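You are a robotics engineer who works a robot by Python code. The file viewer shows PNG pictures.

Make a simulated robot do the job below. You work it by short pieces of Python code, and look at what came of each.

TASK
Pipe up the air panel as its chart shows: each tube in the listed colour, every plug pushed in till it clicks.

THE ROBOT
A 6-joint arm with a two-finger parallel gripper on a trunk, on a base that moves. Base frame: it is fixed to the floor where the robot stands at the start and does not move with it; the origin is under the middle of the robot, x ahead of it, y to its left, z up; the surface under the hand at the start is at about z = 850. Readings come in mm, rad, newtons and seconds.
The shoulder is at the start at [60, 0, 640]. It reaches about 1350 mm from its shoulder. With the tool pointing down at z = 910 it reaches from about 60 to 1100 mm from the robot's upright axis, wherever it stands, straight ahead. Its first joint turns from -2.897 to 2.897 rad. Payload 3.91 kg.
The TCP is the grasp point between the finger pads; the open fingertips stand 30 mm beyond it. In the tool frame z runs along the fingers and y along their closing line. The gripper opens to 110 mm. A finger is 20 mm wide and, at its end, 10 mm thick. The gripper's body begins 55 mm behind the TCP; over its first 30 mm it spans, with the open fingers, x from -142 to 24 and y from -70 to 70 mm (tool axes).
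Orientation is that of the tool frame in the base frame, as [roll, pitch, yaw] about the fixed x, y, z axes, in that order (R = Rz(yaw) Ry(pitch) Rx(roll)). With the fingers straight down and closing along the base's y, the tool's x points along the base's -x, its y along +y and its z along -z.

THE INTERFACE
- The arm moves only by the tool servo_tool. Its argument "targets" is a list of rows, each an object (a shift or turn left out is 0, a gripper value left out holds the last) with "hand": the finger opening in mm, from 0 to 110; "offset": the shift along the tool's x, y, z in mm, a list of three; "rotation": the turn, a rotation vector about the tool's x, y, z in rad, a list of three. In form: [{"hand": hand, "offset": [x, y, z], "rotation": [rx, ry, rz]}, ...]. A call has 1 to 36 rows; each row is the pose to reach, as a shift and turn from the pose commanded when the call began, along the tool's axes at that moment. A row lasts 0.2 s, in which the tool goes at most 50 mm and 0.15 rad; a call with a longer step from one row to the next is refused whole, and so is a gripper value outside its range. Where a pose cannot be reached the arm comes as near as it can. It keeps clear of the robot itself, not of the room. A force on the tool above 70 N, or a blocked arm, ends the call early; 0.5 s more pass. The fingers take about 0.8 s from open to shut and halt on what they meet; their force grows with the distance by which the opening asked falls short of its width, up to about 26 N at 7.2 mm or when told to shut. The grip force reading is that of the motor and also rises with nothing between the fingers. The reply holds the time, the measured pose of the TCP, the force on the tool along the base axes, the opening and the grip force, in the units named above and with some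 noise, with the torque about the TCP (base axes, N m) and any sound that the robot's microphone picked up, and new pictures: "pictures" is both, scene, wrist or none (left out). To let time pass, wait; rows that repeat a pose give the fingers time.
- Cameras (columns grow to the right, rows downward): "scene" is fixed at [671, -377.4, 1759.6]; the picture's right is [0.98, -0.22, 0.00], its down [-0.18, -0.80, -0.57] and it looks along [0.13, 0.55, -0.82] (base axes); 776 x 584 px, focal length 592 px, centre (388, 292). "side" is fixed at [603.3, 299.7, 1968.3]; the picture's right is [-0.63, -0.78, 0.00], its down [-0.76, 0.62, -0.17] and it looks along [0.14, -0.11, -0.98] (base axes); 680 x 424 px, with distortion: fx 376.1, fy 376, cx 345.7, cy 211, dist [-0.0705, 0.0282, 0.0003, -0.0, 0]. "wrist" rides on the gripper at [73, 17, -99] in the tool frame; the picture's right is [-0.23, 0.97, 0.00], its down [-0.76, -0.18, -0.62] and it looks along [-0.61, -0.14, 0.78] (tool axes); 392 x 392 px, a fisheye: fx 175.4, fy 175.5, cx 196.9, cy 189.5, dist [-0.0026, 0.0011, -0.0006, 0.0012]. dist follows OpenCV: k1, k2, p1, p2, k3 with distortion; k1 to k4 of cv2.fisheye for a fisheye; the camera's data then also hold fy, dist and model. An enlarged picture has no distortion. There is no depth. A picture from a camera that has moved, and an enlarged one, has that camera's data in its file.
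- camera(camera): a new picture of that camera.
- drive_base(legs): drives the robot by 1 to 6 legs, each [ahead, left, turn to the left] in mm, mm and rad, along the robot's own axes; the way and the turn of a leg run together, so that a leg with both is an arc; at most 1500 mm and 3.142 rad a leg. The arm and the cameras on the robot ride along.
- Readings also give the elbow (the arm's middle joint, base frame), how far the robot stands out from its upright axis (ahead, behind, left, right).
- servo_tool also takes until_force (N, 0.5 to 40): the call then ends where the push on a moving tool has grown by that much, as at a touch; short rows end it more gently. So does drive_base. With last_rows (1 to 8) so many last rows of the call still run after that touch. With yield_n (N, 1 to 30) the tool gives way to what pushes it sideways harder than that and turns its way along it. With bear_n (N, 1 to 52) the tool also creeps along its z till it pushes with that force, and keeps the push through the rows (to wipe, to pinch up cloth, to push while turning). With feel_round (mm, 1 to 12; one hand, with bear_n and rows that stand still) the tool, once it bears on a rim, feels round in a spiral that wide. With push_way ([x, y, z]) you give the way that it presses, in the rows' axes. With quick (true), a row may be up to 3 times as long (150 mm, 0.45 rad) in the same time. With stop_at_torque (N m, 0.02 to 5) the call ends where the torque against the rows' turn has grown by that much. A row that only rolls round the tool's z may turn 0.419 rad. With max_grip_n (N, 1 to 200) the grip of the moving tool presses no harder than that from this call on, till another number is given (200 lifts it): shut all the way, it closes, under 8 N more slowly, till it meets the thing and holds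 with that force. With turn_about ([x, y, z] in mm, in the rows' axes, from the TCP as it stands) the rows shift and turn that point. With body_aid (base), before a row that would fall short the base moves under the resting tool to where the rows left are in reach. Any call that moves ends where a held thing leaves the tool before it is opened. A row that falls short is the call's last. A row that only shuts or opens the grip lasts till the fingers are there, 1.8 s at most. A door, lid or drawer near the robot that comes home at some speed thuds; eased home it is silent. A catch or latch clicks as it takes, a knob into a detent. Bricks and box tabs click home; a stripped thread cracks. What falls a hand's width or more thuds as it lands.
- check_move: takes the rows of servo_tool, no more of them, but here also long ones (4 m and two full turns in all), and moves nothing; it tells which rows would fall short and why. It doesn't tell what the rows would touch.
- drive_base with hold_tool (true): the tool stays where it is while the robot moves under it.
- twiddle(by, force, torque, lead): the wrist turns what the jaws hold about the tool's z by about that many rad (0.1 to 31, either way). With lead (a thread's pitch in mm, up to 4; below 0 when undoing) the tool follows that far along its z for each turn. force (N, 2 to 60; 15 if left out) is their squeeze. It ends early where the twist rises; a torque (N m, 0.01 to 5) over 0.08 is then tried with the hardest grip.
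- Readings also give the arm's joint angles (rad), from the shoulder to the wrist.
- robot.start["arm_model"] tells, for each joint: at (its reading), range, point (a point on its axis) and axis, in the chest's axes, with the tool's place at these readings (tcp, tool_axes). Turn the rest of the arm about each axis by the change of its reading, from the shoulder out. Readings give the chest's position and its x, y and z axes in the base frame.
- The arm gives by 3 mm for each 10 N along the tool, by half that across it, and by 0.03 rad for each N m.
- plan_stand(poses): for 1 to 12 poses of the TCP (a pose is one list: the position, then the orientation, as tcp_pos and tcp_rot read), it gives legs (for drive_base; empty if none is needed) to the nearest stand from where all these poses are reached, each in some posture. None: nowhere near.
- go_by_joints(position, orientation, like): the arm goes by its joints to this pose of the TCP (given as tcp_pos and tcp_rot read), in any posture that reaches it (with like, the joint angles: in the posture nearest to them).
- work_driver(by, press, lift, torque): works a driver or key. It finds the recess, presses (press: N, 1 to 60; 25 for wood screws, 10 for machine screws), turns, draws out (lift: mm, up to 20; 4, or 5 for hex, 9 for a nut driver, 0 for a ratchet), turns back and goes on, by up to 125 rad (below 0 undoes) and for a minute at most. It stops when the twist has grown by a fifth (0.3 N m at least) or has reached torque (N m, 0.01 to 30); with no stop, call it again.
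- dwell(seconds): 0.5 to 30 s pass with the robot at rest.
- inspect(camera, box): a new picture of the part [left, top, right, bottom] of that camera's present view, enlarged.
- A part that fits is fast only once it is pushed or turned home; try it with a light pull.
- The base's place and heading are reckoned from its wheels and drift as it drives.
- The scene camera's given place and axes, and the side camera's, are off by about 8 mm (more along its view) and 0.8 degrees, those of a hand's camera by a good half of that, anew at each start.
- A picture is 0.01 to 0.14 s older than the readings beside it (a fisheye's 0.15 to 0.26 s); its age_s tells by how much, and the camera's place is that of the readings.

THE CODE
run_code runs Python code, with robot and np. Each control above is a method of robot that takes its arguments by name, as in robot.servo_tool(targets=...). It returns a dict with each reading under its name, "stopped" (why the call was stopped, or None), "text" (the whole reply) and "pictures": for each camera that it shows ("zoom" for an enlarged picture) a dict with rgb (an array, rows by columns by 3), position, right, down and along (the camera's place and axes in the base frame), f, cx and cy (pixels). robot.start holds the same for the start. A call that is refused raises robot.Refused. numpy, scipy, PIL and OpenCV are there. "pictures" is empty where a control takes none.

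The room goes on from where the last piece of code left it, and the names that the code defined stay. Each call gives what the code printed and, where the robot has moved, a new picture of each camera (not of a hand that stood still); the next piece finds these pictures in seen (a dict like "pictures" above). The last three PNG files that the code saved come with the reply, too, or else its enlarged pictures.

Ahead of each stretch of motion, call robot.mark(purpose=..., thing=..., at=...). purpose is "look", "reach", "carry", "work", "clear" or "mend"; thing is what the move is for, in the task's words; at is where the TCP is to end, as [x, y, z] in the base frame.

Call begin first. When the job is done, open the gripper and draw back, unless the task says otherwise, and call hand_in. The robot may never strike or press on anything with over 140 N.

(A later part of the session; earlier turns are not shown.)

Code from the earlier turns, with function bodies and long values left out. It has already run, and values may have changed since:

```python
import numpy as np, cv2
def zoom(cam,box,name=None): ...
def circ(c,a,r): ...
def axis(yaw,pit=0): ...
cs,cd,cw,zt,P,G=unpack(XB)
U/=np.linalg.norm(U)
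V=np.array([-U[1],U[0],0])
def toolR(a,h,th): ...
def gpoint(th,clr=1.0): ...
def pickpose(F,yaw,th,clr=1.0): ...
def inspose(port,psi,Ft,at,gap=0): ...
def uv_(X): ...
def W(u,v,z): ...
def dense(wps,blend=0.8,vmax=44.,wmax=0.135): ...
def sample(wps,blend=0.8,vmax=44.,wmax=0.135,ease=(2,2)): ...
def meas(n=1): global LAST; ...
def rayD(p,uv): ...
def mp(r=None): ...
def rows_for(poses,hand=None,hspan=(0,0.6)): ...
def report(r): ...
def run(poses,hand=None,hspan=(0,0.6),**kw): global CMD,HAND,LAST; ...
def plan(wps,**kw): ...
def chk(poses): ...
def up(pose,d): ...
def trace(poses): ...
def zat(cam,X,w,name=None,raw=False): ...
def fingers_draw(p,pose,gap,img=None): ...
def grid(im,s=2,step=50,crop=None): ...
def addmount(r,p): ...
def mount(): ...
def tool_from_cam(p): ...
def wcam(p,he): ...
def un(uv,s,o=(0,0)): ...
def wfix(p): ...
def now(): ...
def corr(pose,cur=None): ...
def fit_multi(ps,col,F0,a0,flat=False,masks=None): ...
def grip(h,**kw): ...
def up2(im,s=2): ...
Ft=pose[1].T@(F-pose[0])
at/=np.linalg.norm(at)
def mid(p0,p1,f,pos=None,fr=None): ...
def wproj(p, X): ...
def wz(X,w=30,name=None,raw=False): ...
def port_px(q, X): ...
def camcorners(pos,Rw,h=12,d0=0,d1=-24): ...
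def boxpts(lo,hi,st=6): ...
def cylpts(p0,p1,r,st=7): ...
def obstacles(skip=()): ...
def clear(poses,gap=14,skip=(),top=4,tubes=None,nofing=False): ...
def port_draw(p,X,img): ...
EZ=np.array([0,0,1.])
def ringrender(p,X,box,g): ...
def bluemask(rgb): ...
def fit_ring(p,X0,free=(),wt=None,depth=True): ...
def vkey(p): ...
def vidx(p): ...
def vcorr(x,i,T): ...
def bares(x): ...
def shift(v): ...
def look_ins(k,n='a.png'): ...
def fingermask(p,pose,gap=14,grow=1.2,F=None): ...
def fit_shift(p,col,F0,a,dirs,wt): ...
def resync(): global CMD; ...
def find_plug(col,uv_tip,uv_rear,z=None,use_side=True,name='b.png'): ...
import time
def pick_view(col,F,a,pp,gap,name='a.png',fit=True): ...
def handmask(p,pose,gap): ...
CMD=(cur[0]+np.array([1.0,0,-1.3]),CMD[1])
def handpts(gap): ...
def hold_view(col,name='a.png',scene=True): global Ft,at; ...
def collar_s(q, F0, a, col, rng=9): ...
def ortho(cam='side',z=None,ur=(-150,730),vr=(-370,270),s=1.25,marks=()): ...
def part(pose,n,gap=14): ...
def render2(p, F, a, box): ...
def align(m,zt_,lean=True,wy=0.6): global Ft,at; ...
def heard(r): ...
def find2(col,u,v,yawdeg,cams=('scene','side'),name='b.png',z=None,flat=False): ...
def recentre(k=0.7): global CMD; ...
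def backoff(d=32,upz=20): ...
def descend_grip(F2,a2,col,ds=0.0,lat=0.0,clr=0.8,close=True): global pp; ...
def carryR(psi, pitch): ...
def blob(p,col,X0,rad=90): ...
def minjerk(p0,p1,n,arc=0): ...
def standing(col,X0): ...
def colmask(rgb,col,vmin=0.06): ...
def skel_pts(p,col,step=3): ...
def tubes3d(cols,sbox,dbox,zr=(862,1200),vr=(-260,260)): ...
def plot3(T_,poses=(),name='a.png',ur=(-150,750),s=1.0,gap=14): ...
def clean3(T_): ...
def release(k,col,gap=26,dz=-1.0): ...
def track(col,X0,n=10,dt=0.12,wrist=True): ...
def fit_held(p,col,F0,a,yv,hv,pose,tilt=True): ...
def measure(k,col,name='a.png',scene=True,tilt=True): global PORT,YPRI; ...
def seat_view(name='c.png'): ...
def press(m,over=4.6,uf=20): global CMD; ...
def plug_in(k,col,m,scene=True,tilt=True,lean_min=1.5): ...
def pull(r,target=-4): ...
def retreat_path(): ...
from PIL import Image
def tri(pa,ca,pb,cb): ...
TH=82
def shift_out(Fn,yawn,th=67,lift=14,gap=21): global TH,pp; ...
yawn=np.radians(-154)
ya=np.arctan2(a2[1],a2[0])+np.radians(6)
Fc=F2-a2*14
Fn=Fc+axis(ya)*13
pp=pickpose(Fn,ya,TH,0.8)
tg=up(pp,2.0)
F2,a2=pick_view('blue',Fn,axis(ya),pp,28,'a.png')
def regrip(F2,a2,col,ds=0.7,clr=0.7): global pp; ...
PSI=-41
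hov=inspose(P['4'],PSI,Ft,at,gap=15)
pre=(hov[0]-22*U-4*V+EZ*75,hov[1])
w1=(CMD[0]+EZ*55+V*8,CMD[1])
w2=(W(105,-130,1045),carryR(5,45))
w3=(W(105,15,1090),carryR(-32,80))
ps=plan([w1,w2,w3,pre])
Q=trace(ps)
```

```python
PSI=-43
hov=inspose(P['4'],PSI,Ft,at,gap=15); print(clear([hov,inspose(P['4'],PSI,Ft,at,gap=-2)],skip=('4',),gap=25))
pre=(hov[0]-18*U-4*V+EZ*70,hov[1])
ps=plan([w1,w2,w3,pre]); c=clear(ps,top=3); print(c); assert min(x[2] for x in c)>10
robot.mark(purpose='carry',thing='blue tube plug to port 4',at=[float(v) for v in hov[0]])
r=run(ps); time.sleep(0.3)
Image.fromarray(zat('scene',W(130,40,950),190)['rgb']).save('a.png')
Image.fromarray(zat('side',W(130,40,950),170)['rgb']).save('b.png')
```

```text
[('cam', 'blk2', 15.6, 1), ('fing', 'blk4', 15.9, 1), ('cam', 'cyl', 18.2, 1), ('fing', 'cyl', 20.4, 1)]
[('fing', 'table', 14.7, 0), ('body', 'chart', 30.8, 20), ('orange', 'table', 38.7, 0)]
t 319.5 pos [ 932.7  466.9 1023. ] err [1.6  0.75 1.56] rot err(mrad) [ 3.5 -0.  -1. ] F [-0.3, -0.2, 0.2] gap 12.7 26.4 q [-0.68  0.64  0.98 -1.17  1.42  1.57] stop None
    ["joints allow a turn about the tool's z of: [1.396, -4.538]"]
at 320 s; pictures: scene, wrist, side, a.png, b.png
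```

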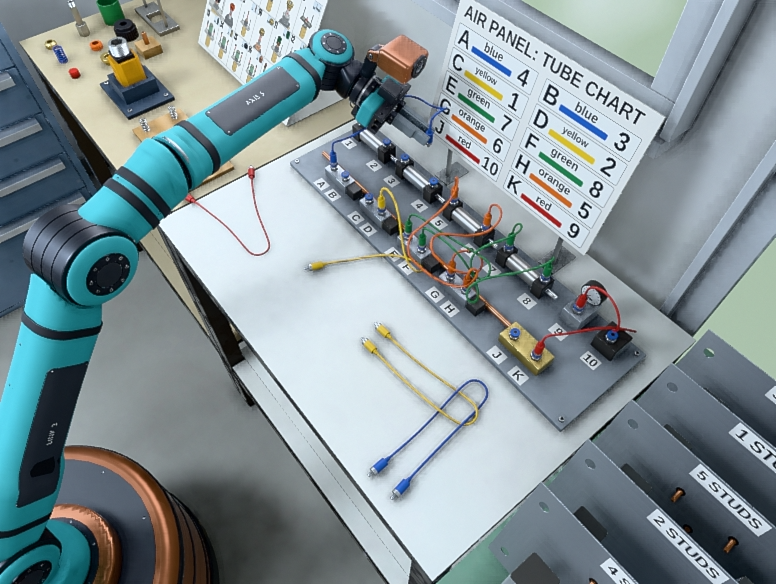

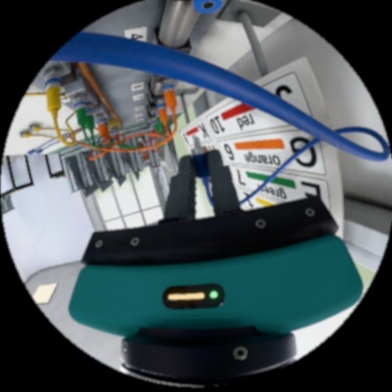

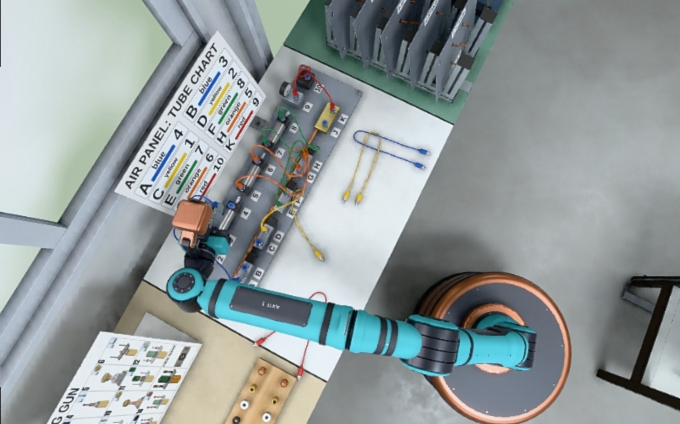

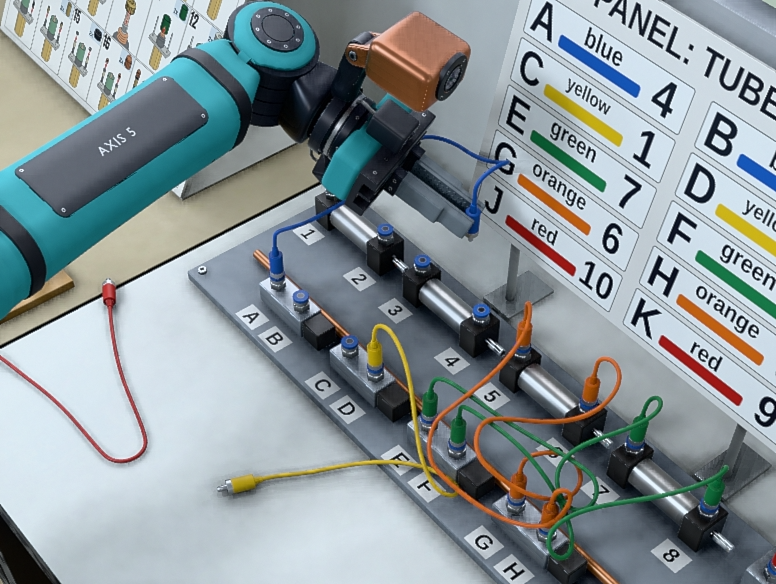

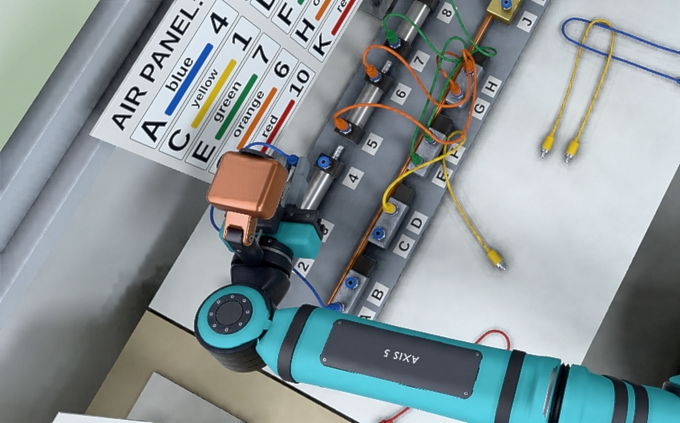

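```python
recentre()
ps=plan([(hov[0]+EZ*22-4*U,hov[1]),hov],vmax=30); print(clear(ps,skip=('4',)))
r=run(ps); time.sleep(0.3)
m=measure('4','blue')
Image.fromarray(zat('scene',W(100,90,930),130)['rgb']).save('b.png')
```

```text
[('cam', 'port2', 22.7, 4), ('cam', 'blk2', 22.9, 4), ('body', 'chart', 26.4, 4), ('cam', 'cyl', 27.6, 4)]
t 321.4 pos [941.4 450.6 951.4] err [-0.75 -0.79 -0.04] rot err(mrad) [3.9 1.  0. ] F [0.0, 0.6, -0.3] gap 12.7 26.1 q [-0.66  0.64  1.11 -1.19  1.36  1.68] stop None
    ["joints allow a turn about the tool's z of: [1.222, -4.538]"]
slip -0.2 model y,h,z [-0.5  -0.18 16.25]  wrist y,z [ 0.31 16.66]
scene y,h of collar [-0.47 -0.13]  h of grip point 0.27 lean in grip -1.4 deg axis [  -18.    19. -1000.]
at 321 s; pictures: scene, wrist, side, a.png, b.png
```

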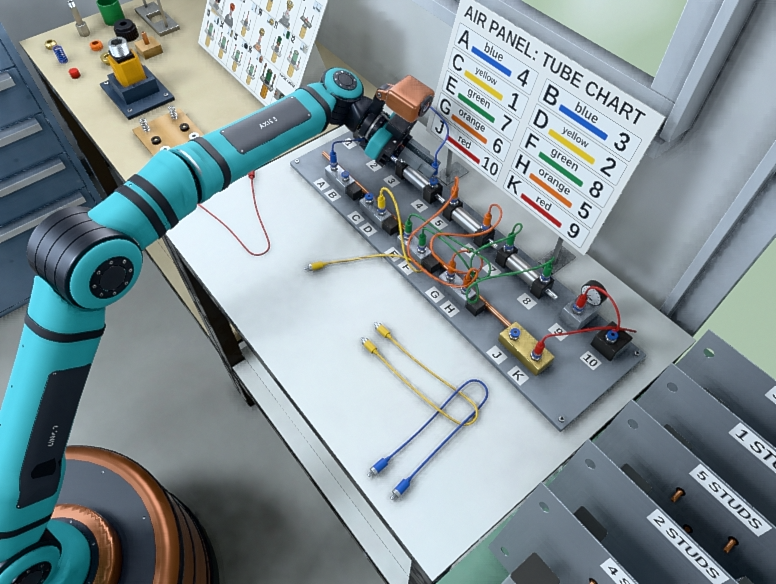

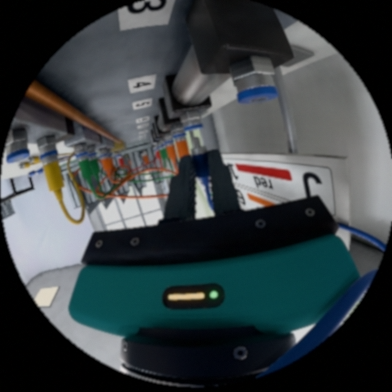

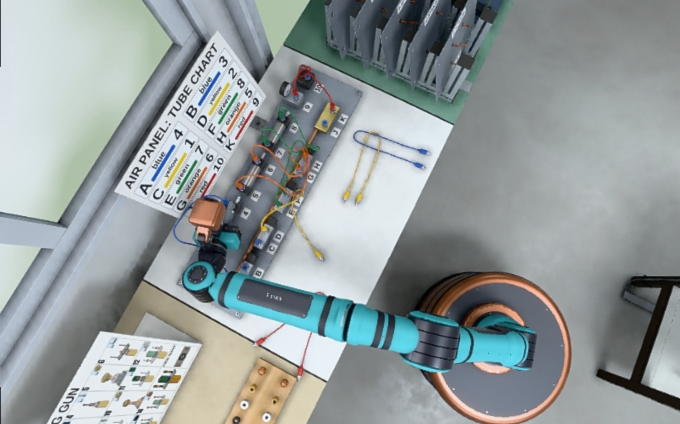

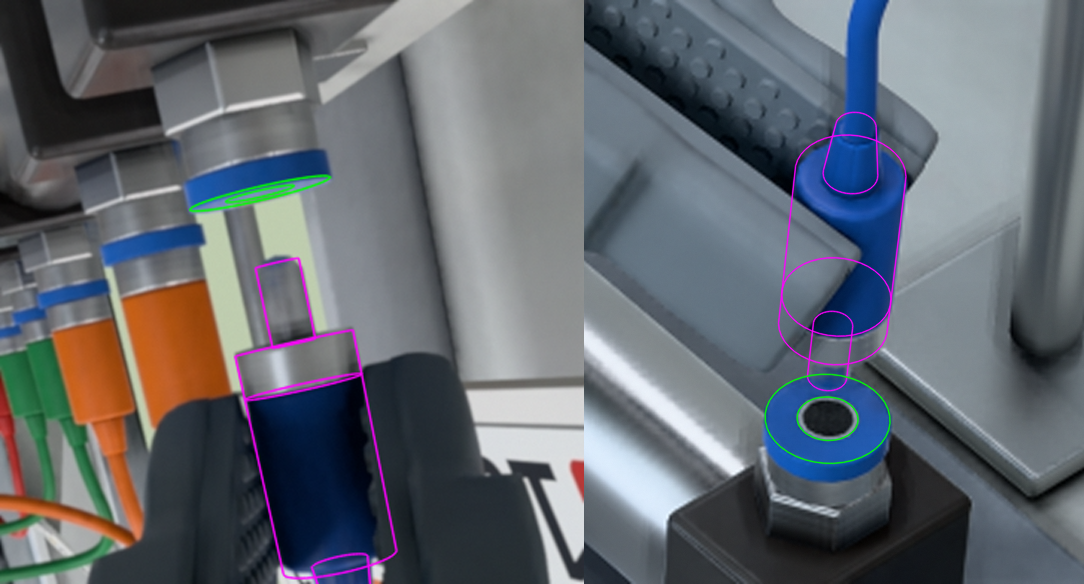

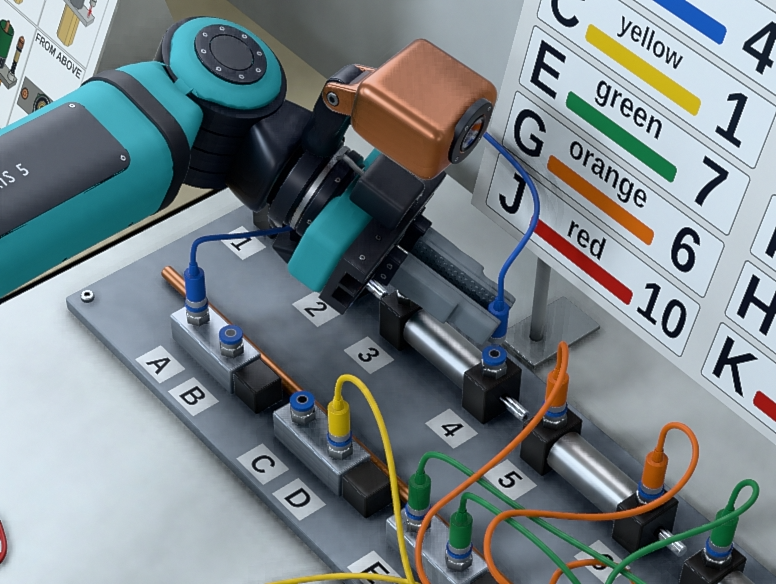

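```python
m,r=plug_in('4','blue',m)
```

```text
t 322.3 pos [942.2 451.  945.6] err [ 0.04 -0.51 -0.19] rot err(mrad) [3.3 1.5 0.2] F [-0.2, -1.0, 0.7] gap 12.7 26.0 q [-0.66  0.64  1.11 -1.19  1.35  1.69] stop None
    ["joints allow a turn about the tool's z of: [1.222, -4.538]"]
slip 0.0 model y,h,z [-1.07  0.54  9.56]  wrist y,z [ 0.22 10.56]
scene y,h of collar [-0.36  0.26]  h of grip point 0.26 lean in grip -0.0 deg axis [    2.     3. -1000.]
t 324.3 pos [940.1 451.5 937.2] err [-1.95 -0.26  6.58] rot err(mrad) [ -5.9 -11.7  -0.3] F [2.0, -1.4, 12.8] gap 12.6 25.8 q [-0.66  0.64  1.13 -1.21  1.35  1.71] stop None
    ["joints allow a turn about the tool's z of: [1.222, -4.712]", 'heard: snap']
torque [-0.3, -0.29, 0.04]
t 325.0 pos [940.6 451.4 937.6] err [-1.45 -0.36 -2.12] rot err(mrad) [-0.6  3.8 -3.1] F [-0.6, -2.2, -5.0] gap 12.6 26.1 q [-0.66  0.64  1.13 -1.2   1.35  1.7 ] stop None
    ["joints allow a turn about the tool's z of: [1.222, -4.712]"]
pull: rose 0.0 for 9.1 commanded
at 325 s; pictures: scene, wrist, side, b.png, c.png
```

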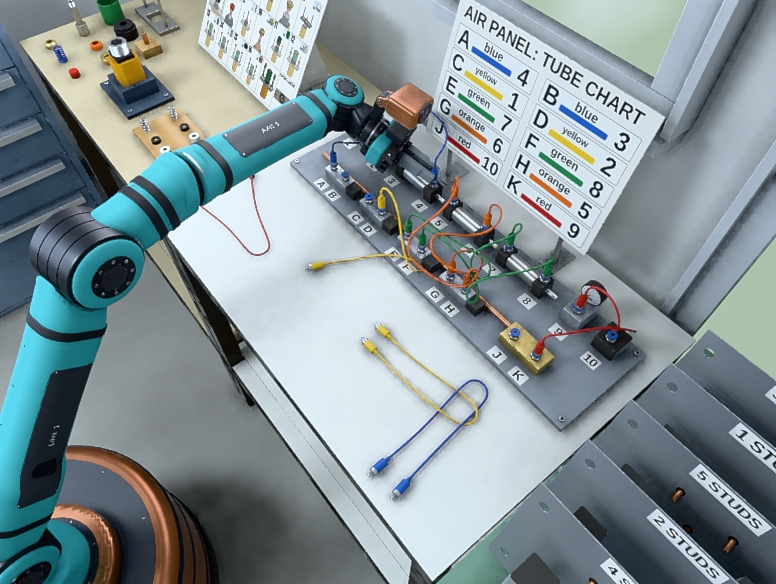

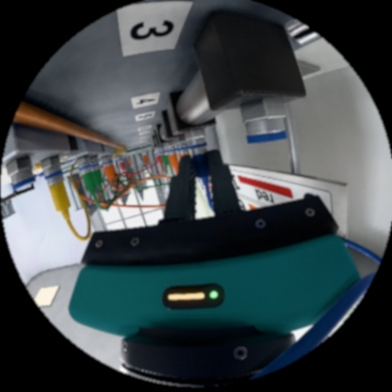

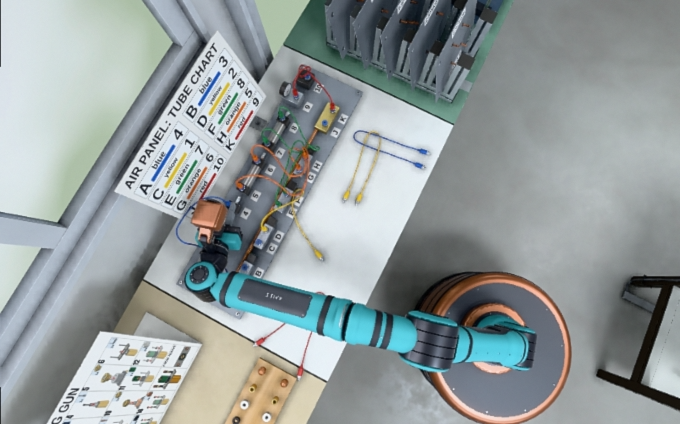

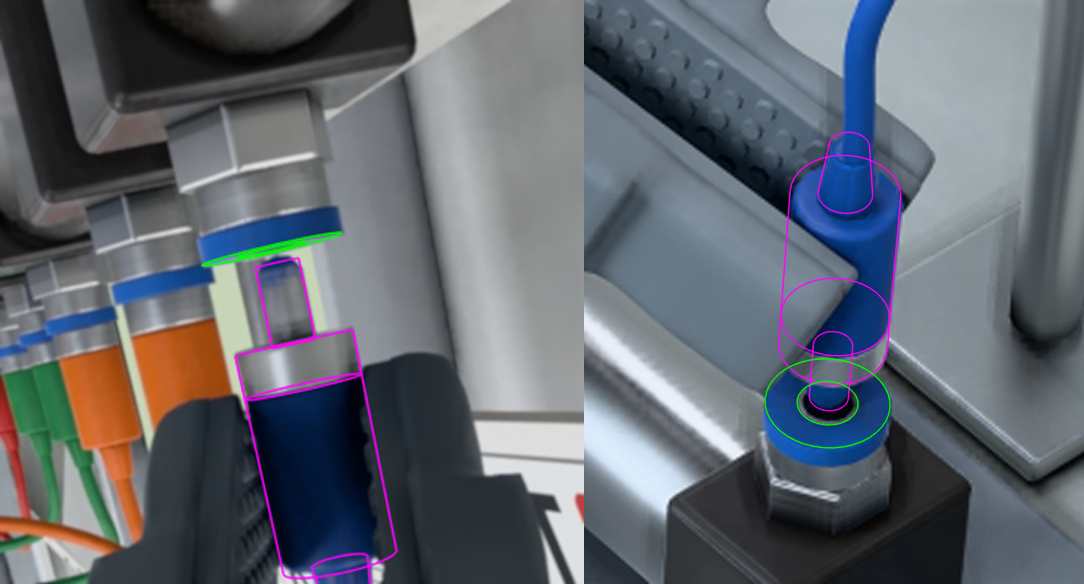

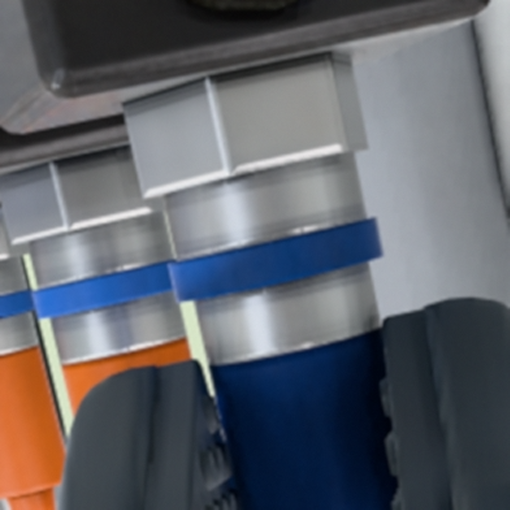

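```python
release('4','blue',gap=25)
zt_=CMD[1][:,2]
b1=(CMD[0]-zt_*45+EZ*6+V*4,CMD[1]); b2=(CMD[0]-zt_*78+EZ*50+V*8,CMD[1]); b3=(CMD[0]-zt_*85+EZ*115+V*0,CMD[1])
ps=plan([b1,b2,b3],vmax=32); c=clear(ps,gap=25,skip=('4',),top=5); print(c); assert min(x[2] for x in c)>8
robot.mark(purpose='clear',thing='blue plug in port 4',at=[float(v) for v in b3[0]])
r=run(ps); time.sleep(0.3)
Image.fromarray(zat('scene',W(80,90,950),150)['rgb']).save('b.png')
```

```text
t 326.6 pos [943.  452.2 937.8] err [ 0.95  0.44 -0.92] rot err(mrad) [ 0.6  2.7 -0.4] F [0.4, -0.2, -0.4] gap 24.9 0.1 q [-0.66  0.64  1.12 -1.2   1.35  1.7 ] stop None
    ["joints allow a turn about the tool's z of: [1.222, -4.712]"]
[('cam', 'blk2', 20.0, 0), ('cam', 'cyl', 24.0, 0), ('cam', 'port2', 24.8, 0), ('fing', 'blk4', 24.9, 0), ('wrist', 'portA', 27.6, 0)]
t 328.9 pos [ 883.7  503.3 1086.7] err [-1.36 -1.91 -0.14] rot err(mrad) [ 0.6  2.7 -0.4] F [-0.2, 0.6, 0.6] gap 24.9 0.0 q [-0.74  0.62  0.89 -1.16  1.52  1.49] stop None
    ["joints allow a turn about the tool's z of: [1.396, -4.363]"]
at 329 s; pictures: scene, wrist, side, b.png
```

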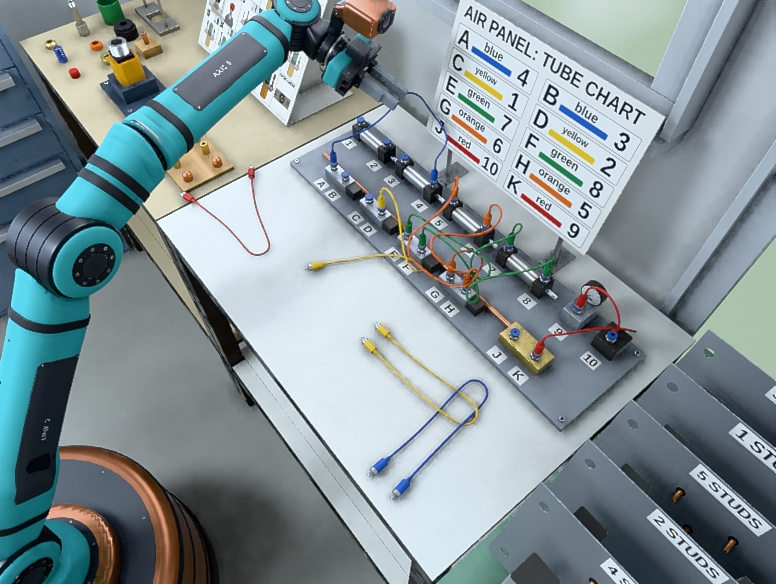

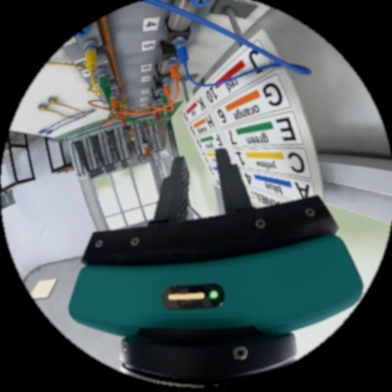

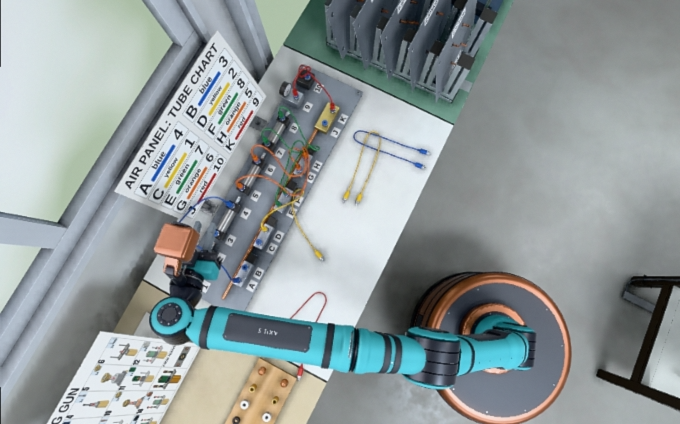

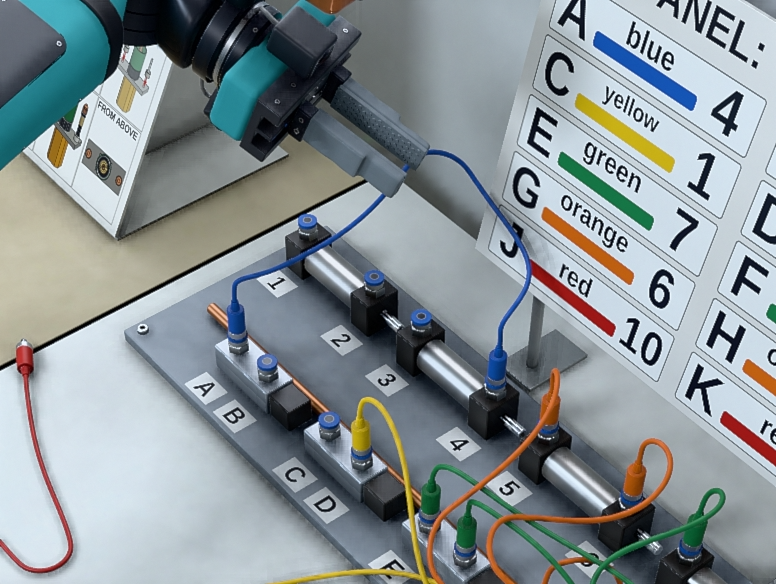

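```python
F,a=find2('blue',595,-297,-155); F[2]=zt+7
yaw=np.arctan2(a[1],a[0]); TH=66
pp=pickpose(F,yaw,TH,0.8); print(clear([pp],gap=25,top=4))
w1=(W(110,-60,1105),mid(CMD,pp,0.2)[1])
w2=(W(330,-250,1050),mid(CMD,pp,0.7)[1])
ps=plan([w1,w2,up(pp,70),up(pp,18)]); Q=trace(ps)
T3,_,_=tubes3d(['green','orange','yellow'],[370,170,600,340],[215,85,380,240])
T3={k:v[(v[:,2]<1090)] for k,v in T3.items()}
print(clear(ps,gap=25,tubes=T3,top=6))
```

```text
F [ 734.64 -126.23  857.61] uv [ 592.24 -316.93  857.61] yaw -147.4 pitch -0.1
[('fing', 'table', 0.8, 0), ('orange', 'table', 22.1, 0)]
n 21 qmin [-0.74  0.08  0.92 -1.14  1.36 -0.64] qmax [ 0.09  0.6   1.54 -0.19  1.7   1.47] max step [0.07 0.09 0.11 0.1  0.05 0.16]
[('orange', 'yellow', 15.3, 12), ('fing', 'table', 18.8, 20), ('box', 'yellow', 30.4, 13), ('orange', 'green', 40.9, 13), ('body', 'yellow', 48.4, 13), ('neck', 'yellow', 50.6, 13)]
at 329 s; pictures: b.png
```

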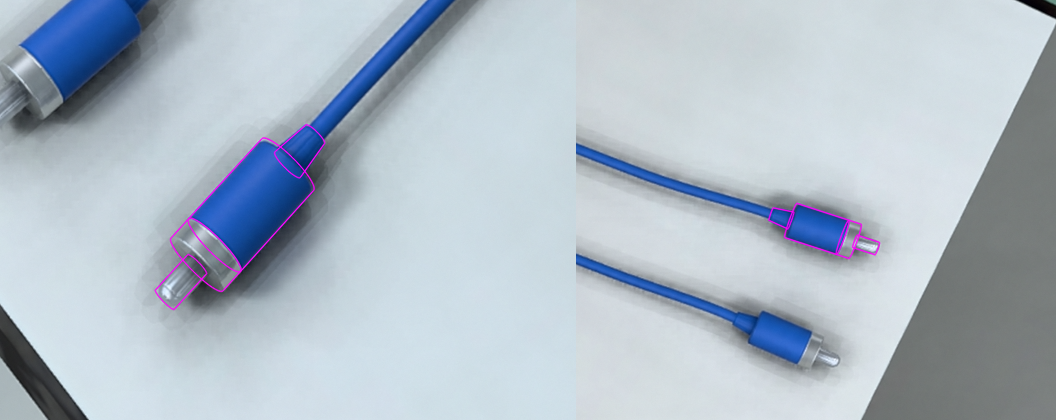

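```python
robot.mark(purpose='reach',thing='plug of the second blue tube',at=[float(v) for v in pp[0]])
r=run(ps)
F2,a2=pick_view('blue',F,axis(yaw),pp,25,'a.png')
```

```text
t 334.1 pos [ 755.8 -115.5  900.5] err [ 0.41 -2.55  0.03] rot err(mrad) [-2.1  2.3  1.2] F [0.5, -0.7, 0.7] gap 24.9 0.1 q [ 0.09  0.31  1.53 -0.26  1.64 -0.63] stop None
    ["joints allow a turn about the tool's z of: [3.491, -2.269]"]
wrist sees plug at [ 0.71 -0.85  0.  ] yaw 0.1
at 334 s; pictures: scene, wrist, side, a.png
```

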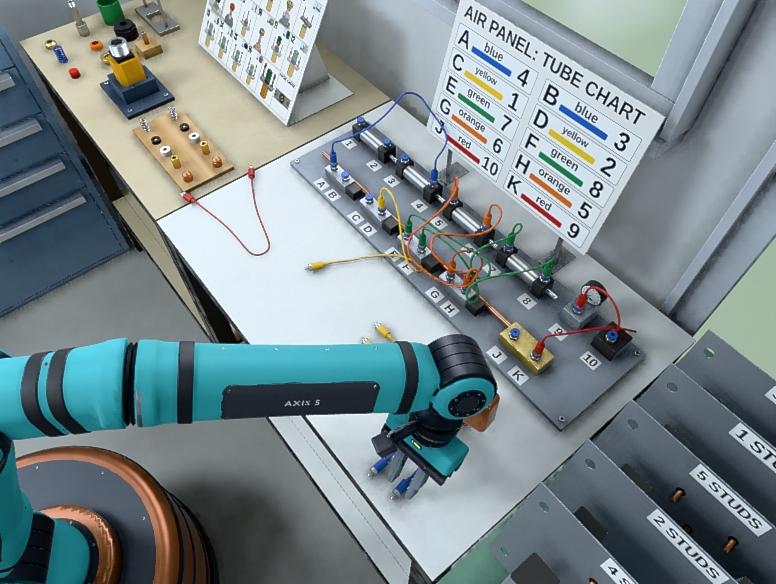

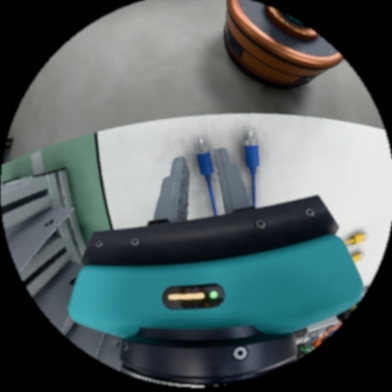

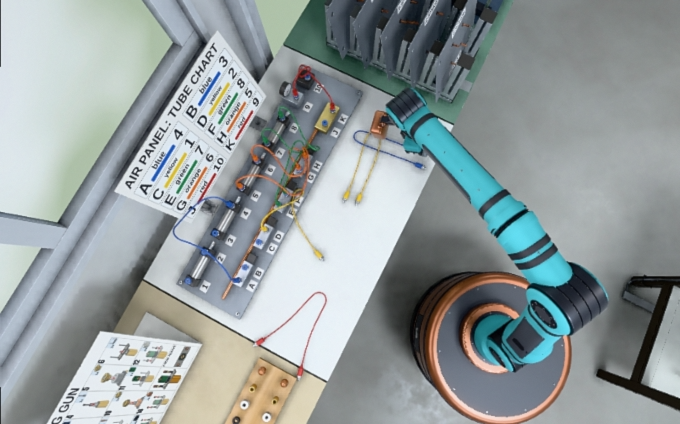

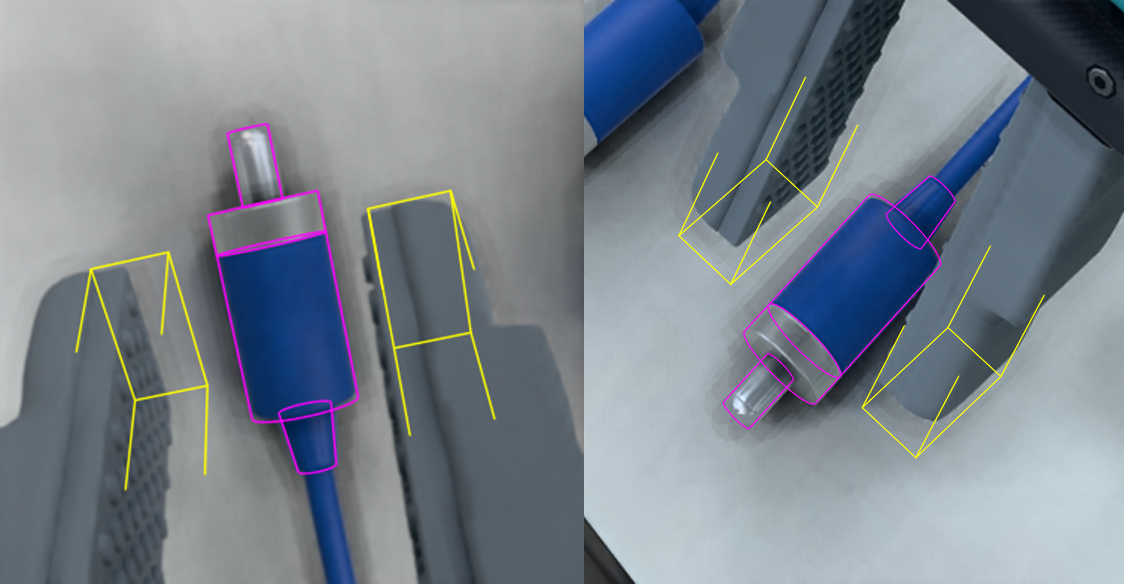

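```python
r=descend_grip(F2,a2,'blue',ds=0.7,clr=0.7)
top=(W(540,-225,1230),carryR(20,42))
ps=plan([(CMD[0]+EZ*50+V*8,carryR(32,4)),(W(565,-250,1080),carryR(26,25)),top],vmax=34); Q=trace(ps); print(clear(ps,top=3))
robot.mark(purpose='carry',thing='blue tube out of the yellow tube, to port B',at=[float(v) for v in P['B']+[0,0,40]])
r=run(ps); time.sleep(0.4)
Image.fromarray(zat('scene',W(500,-190,930),190)['rgb']).save('b.png')
Image.fromarray(up2(zoom('wrist',[120,20,280,180])['rgb'],2)).save('c.png')
```

```text
t 335.3 pos [ 755.1 -112.3  882.3] err [-0.36 -1.12  0.2 ] rot err(mrad) [-2.1  2.3 -1.5] F [0.2, 0.1, 0.5] gap 24.9 0.0 q [ 0.09  0.31  1.55 -0.26  1.61 -0.62] stop None
    ["joints allow a turn about the tool's z of: [3.491, -2.269]"]
t 335.9 pos [ 755.  -112.3  882.8] err [-0.46 -1.12  0.7 ] rot err(mrad) [-2.1  2.3 -1.5] F [0.1, -0.8, 0.1] gap 12.8 26.9 q [ 0.09  0.31  1.55 -0.26  1.61 -0.62] stop None
    ['mean force: [-0.12, -0.02, -0.02]', "joints allow a turn about the tool's z of: [3.491, -2.269]"]
s 0.7999999999999652 Ft [13.06  0.   33.21] nominal [12.15  0.   33.29] theta 65.87932810892563
n 13 qmin [ 0.09  0.22  1.03 -0.24  1.61 -0.63] qmax [ 0.1   0.32  1.53  0.13  1.64 -0.42] max step [0.   0.02 0.06 0.05 0.02 0.03]
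[('fing', 'table', 11.1, 0), ('orange', 'table', 34.6, 0)]
t 339.1 pos [ 796.2  -42.  1230. ] err [-0.74 -1.2   0.  ] rot err(mrad) [-3.7  3.   2.7] F [-1.2, -0.3, -1.0] gap 12.8 26.3 q [ 0.09  0.21  1.03  0.13  1.61 -0.42] stop None
    ["joints allow a turn about the tool's z of: [3.316, -2.443]"]
at 340 s; pictures: scene, wrist, side, a.png, b.png, c.png
```

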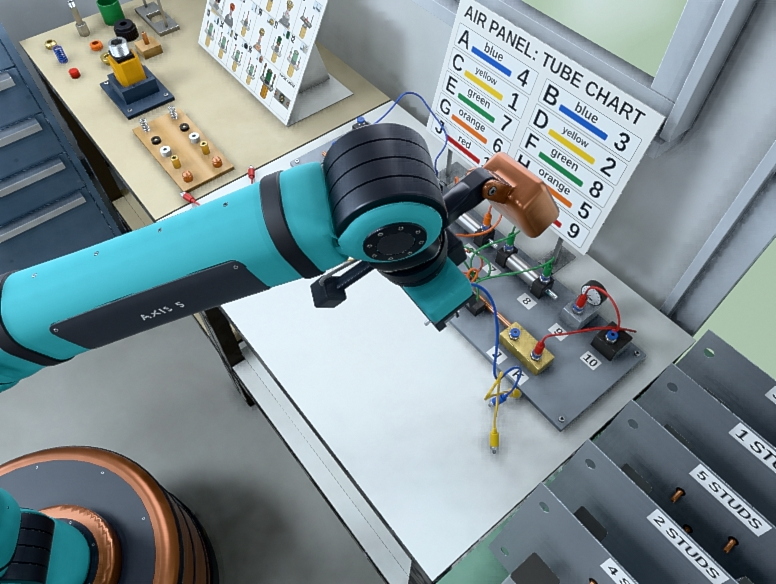

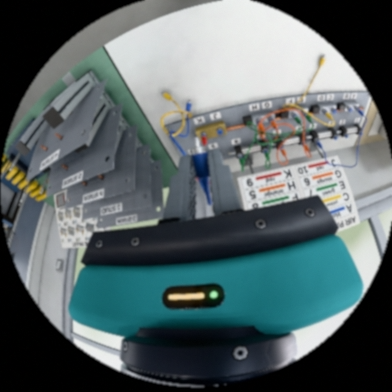

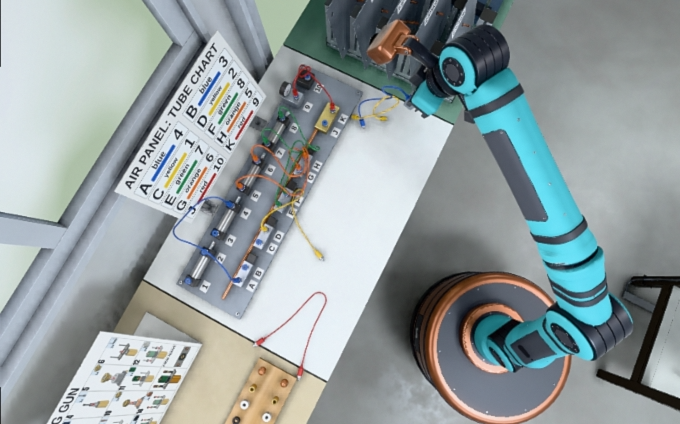

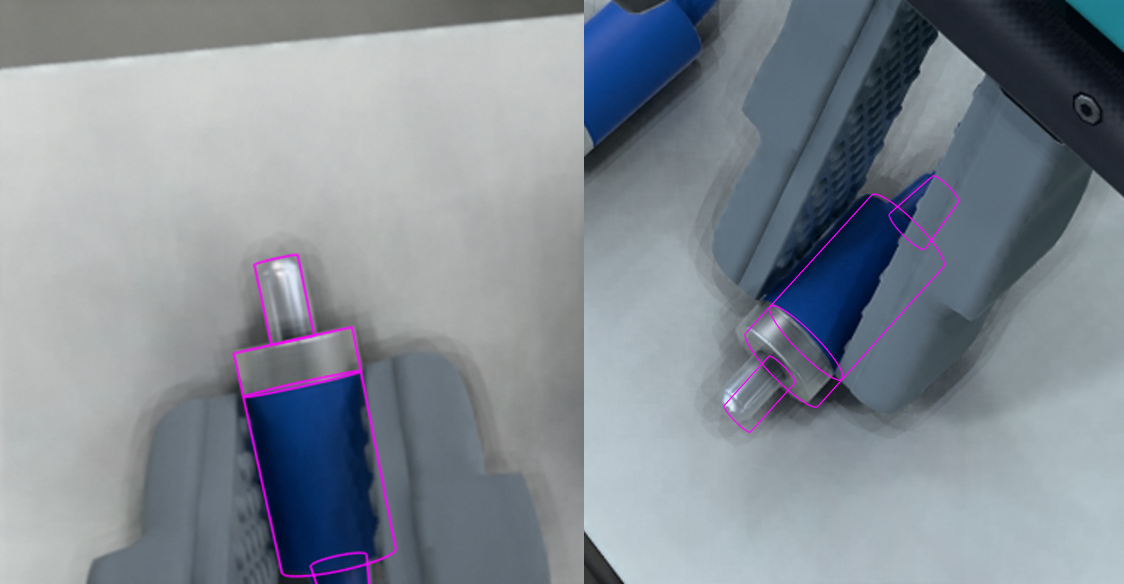

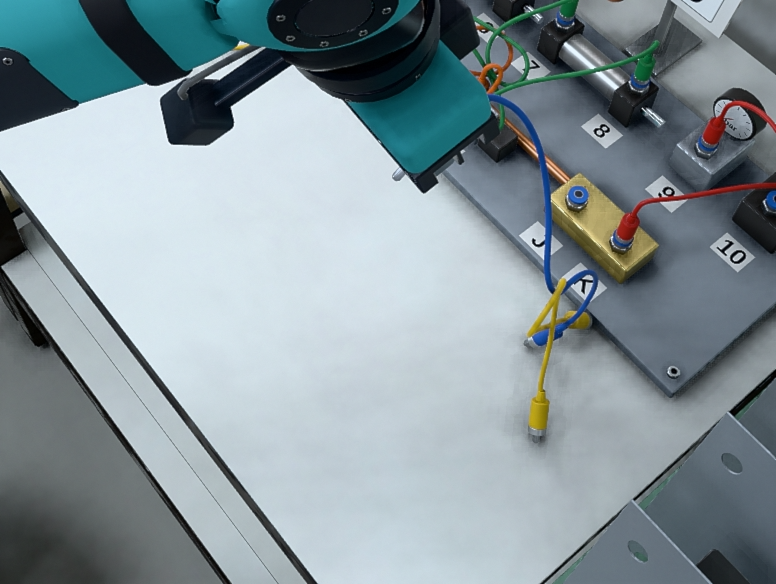

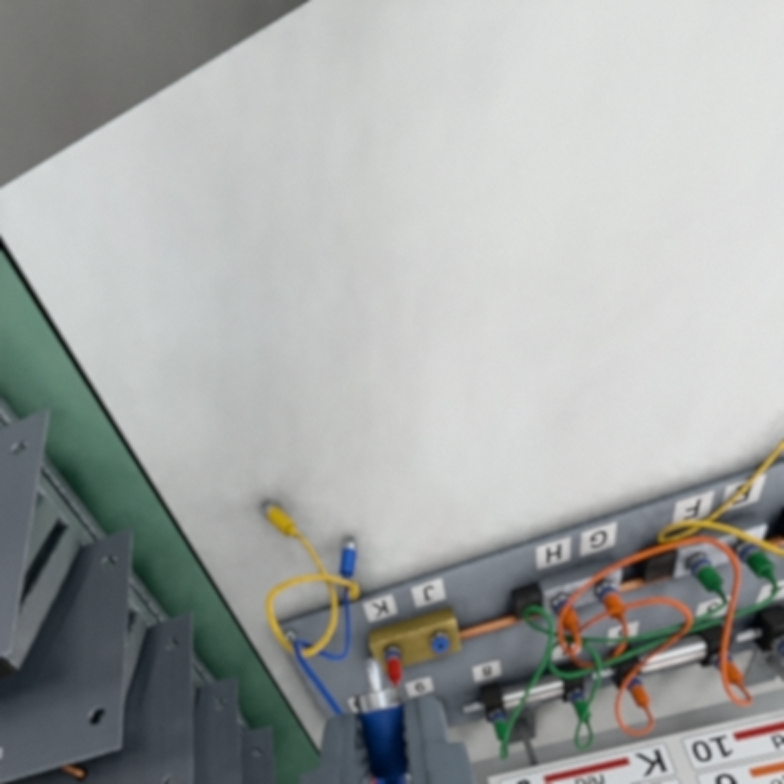

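```python
time.sleep(1.5)
z1=zoom('scene',[455,345,565,465]); z2=zoom('side',[335,65,425,140]); z3=zoom('wrist',[145,75,225,160])
Image.fromarray(up2(z1['rgb'],1.4)).save('a.png'); Image.fromarray(up2(z2['rgb'],1.5)).save('b.png'); Image.fromarray(up2(z3['rgb'],2.2)).save('c.png')
```

```text
at 340 s; pictures: a.png, b.png, c.png
```

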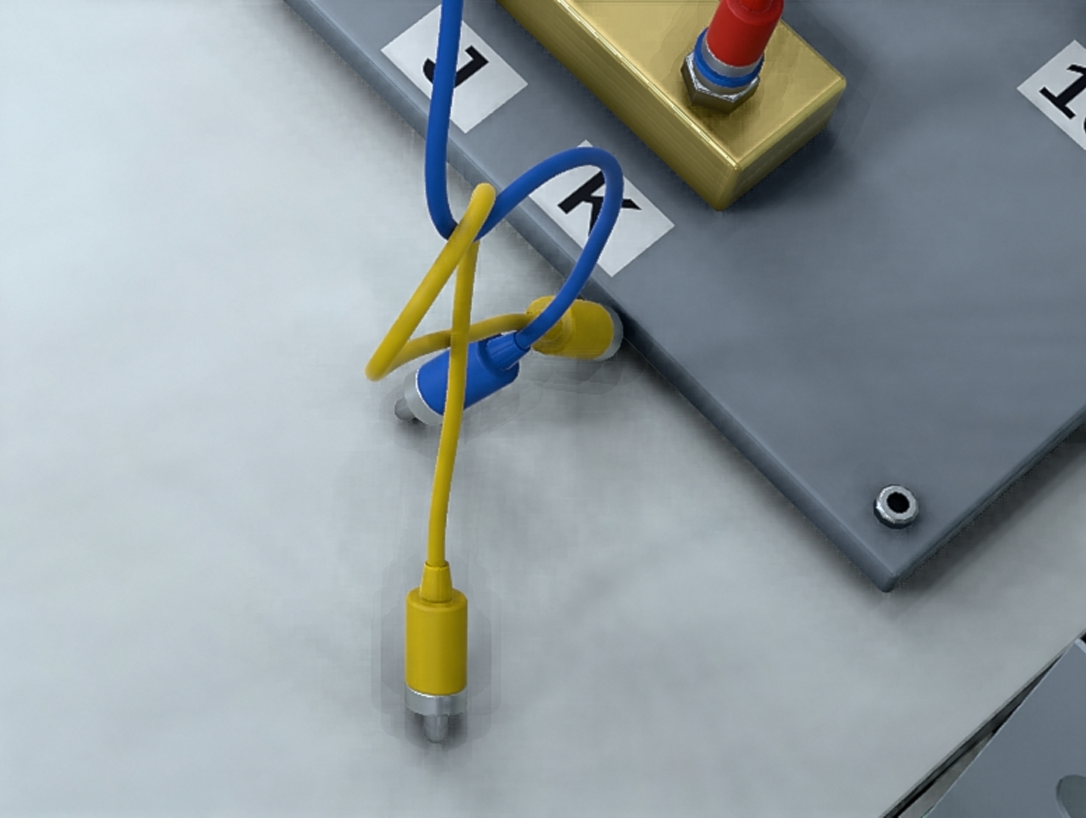

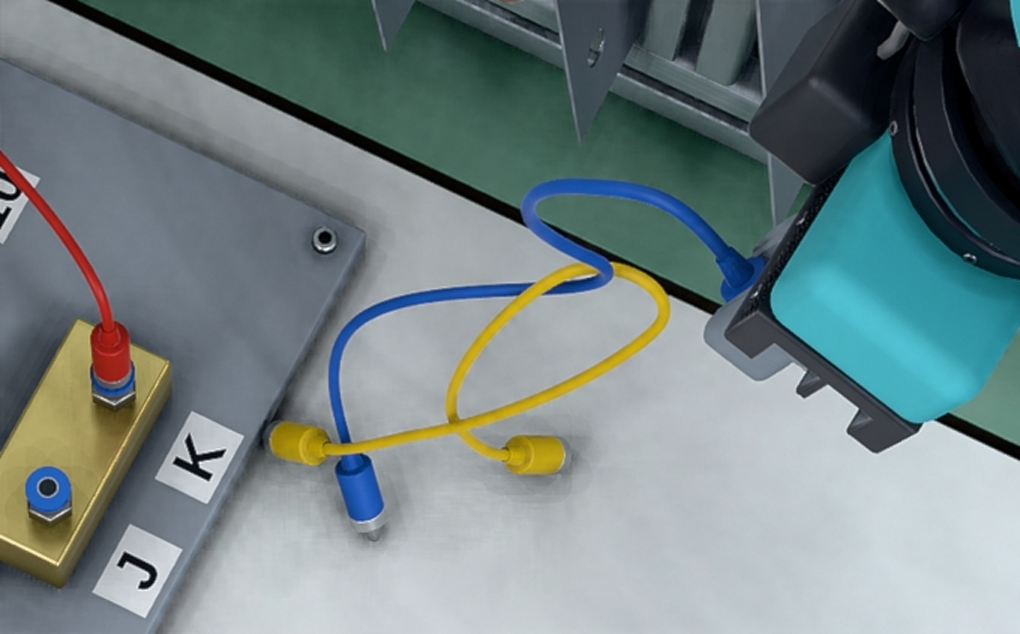

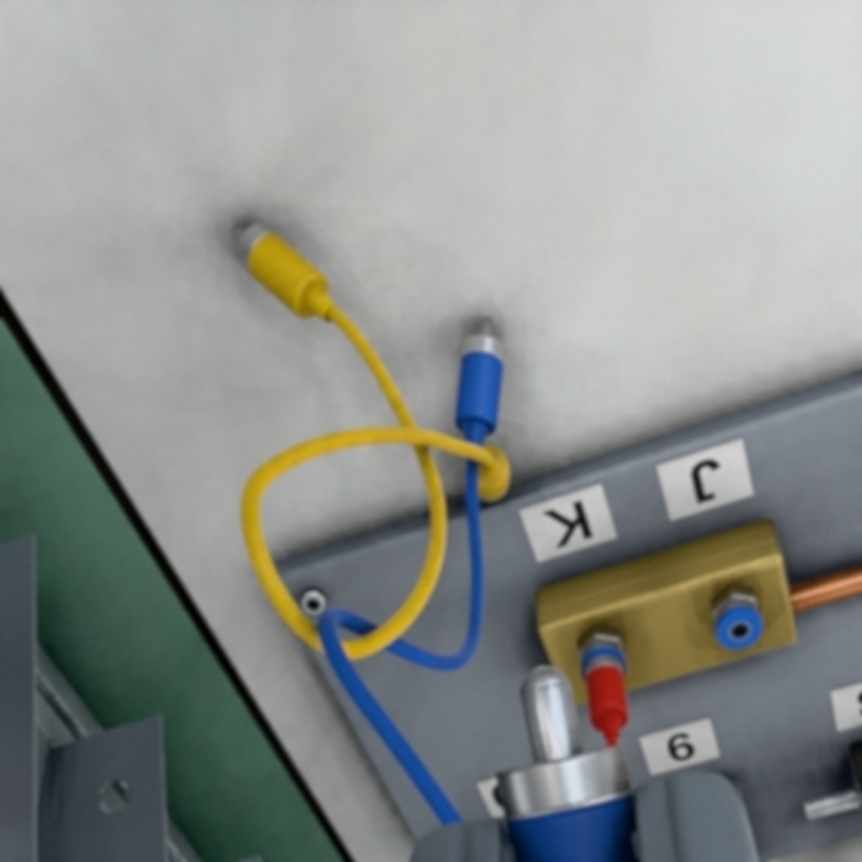

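```python
top=(W(440,-290,1290),carryR(14,45))
ps=plan([(W(480,-270,1245),carryR(17,43)),top],vmax=20); Q=trace(ps)
r=run(ps); time.sleep(1.0)
Image.fromarray(zat('scene',W(500,-190,930),170)['rgb']).save('a.png')
Image.fromarray(up2(zat('side',W(500,-190,930),170)['rgb'],1.4)).save('b.png')
Image.fromarray(up2(zoom('wrist',[130,40,250,170])['rgb'],2)).save('c.png')
```

```text
n 9 qmin [-0.01  0.05  1.04  0.08  1.58 -0.41] qmax [ 0.09  0.21  1.16  0.13  1.61 -0.22] max step [0.02 0.03 0.04 0.01 0.01 0.03]
t 342.1 pos [ 696.2   23.3 1290. ] err [-0.36 -0.31  0.  ] rot err(mrad) [3.6 3.4 2.9] F [0.8, 0.3, -0.2] gap 12.8 25.6 q [-0.01  0.05  1.12  0.09  1.61 -0.22] stop None
    ["joints allow a turn about the tool's z of: [3.142, -2.793]"]
at 344 s; pictures: scene, wrist, side, a.png, b.png, c.png
```

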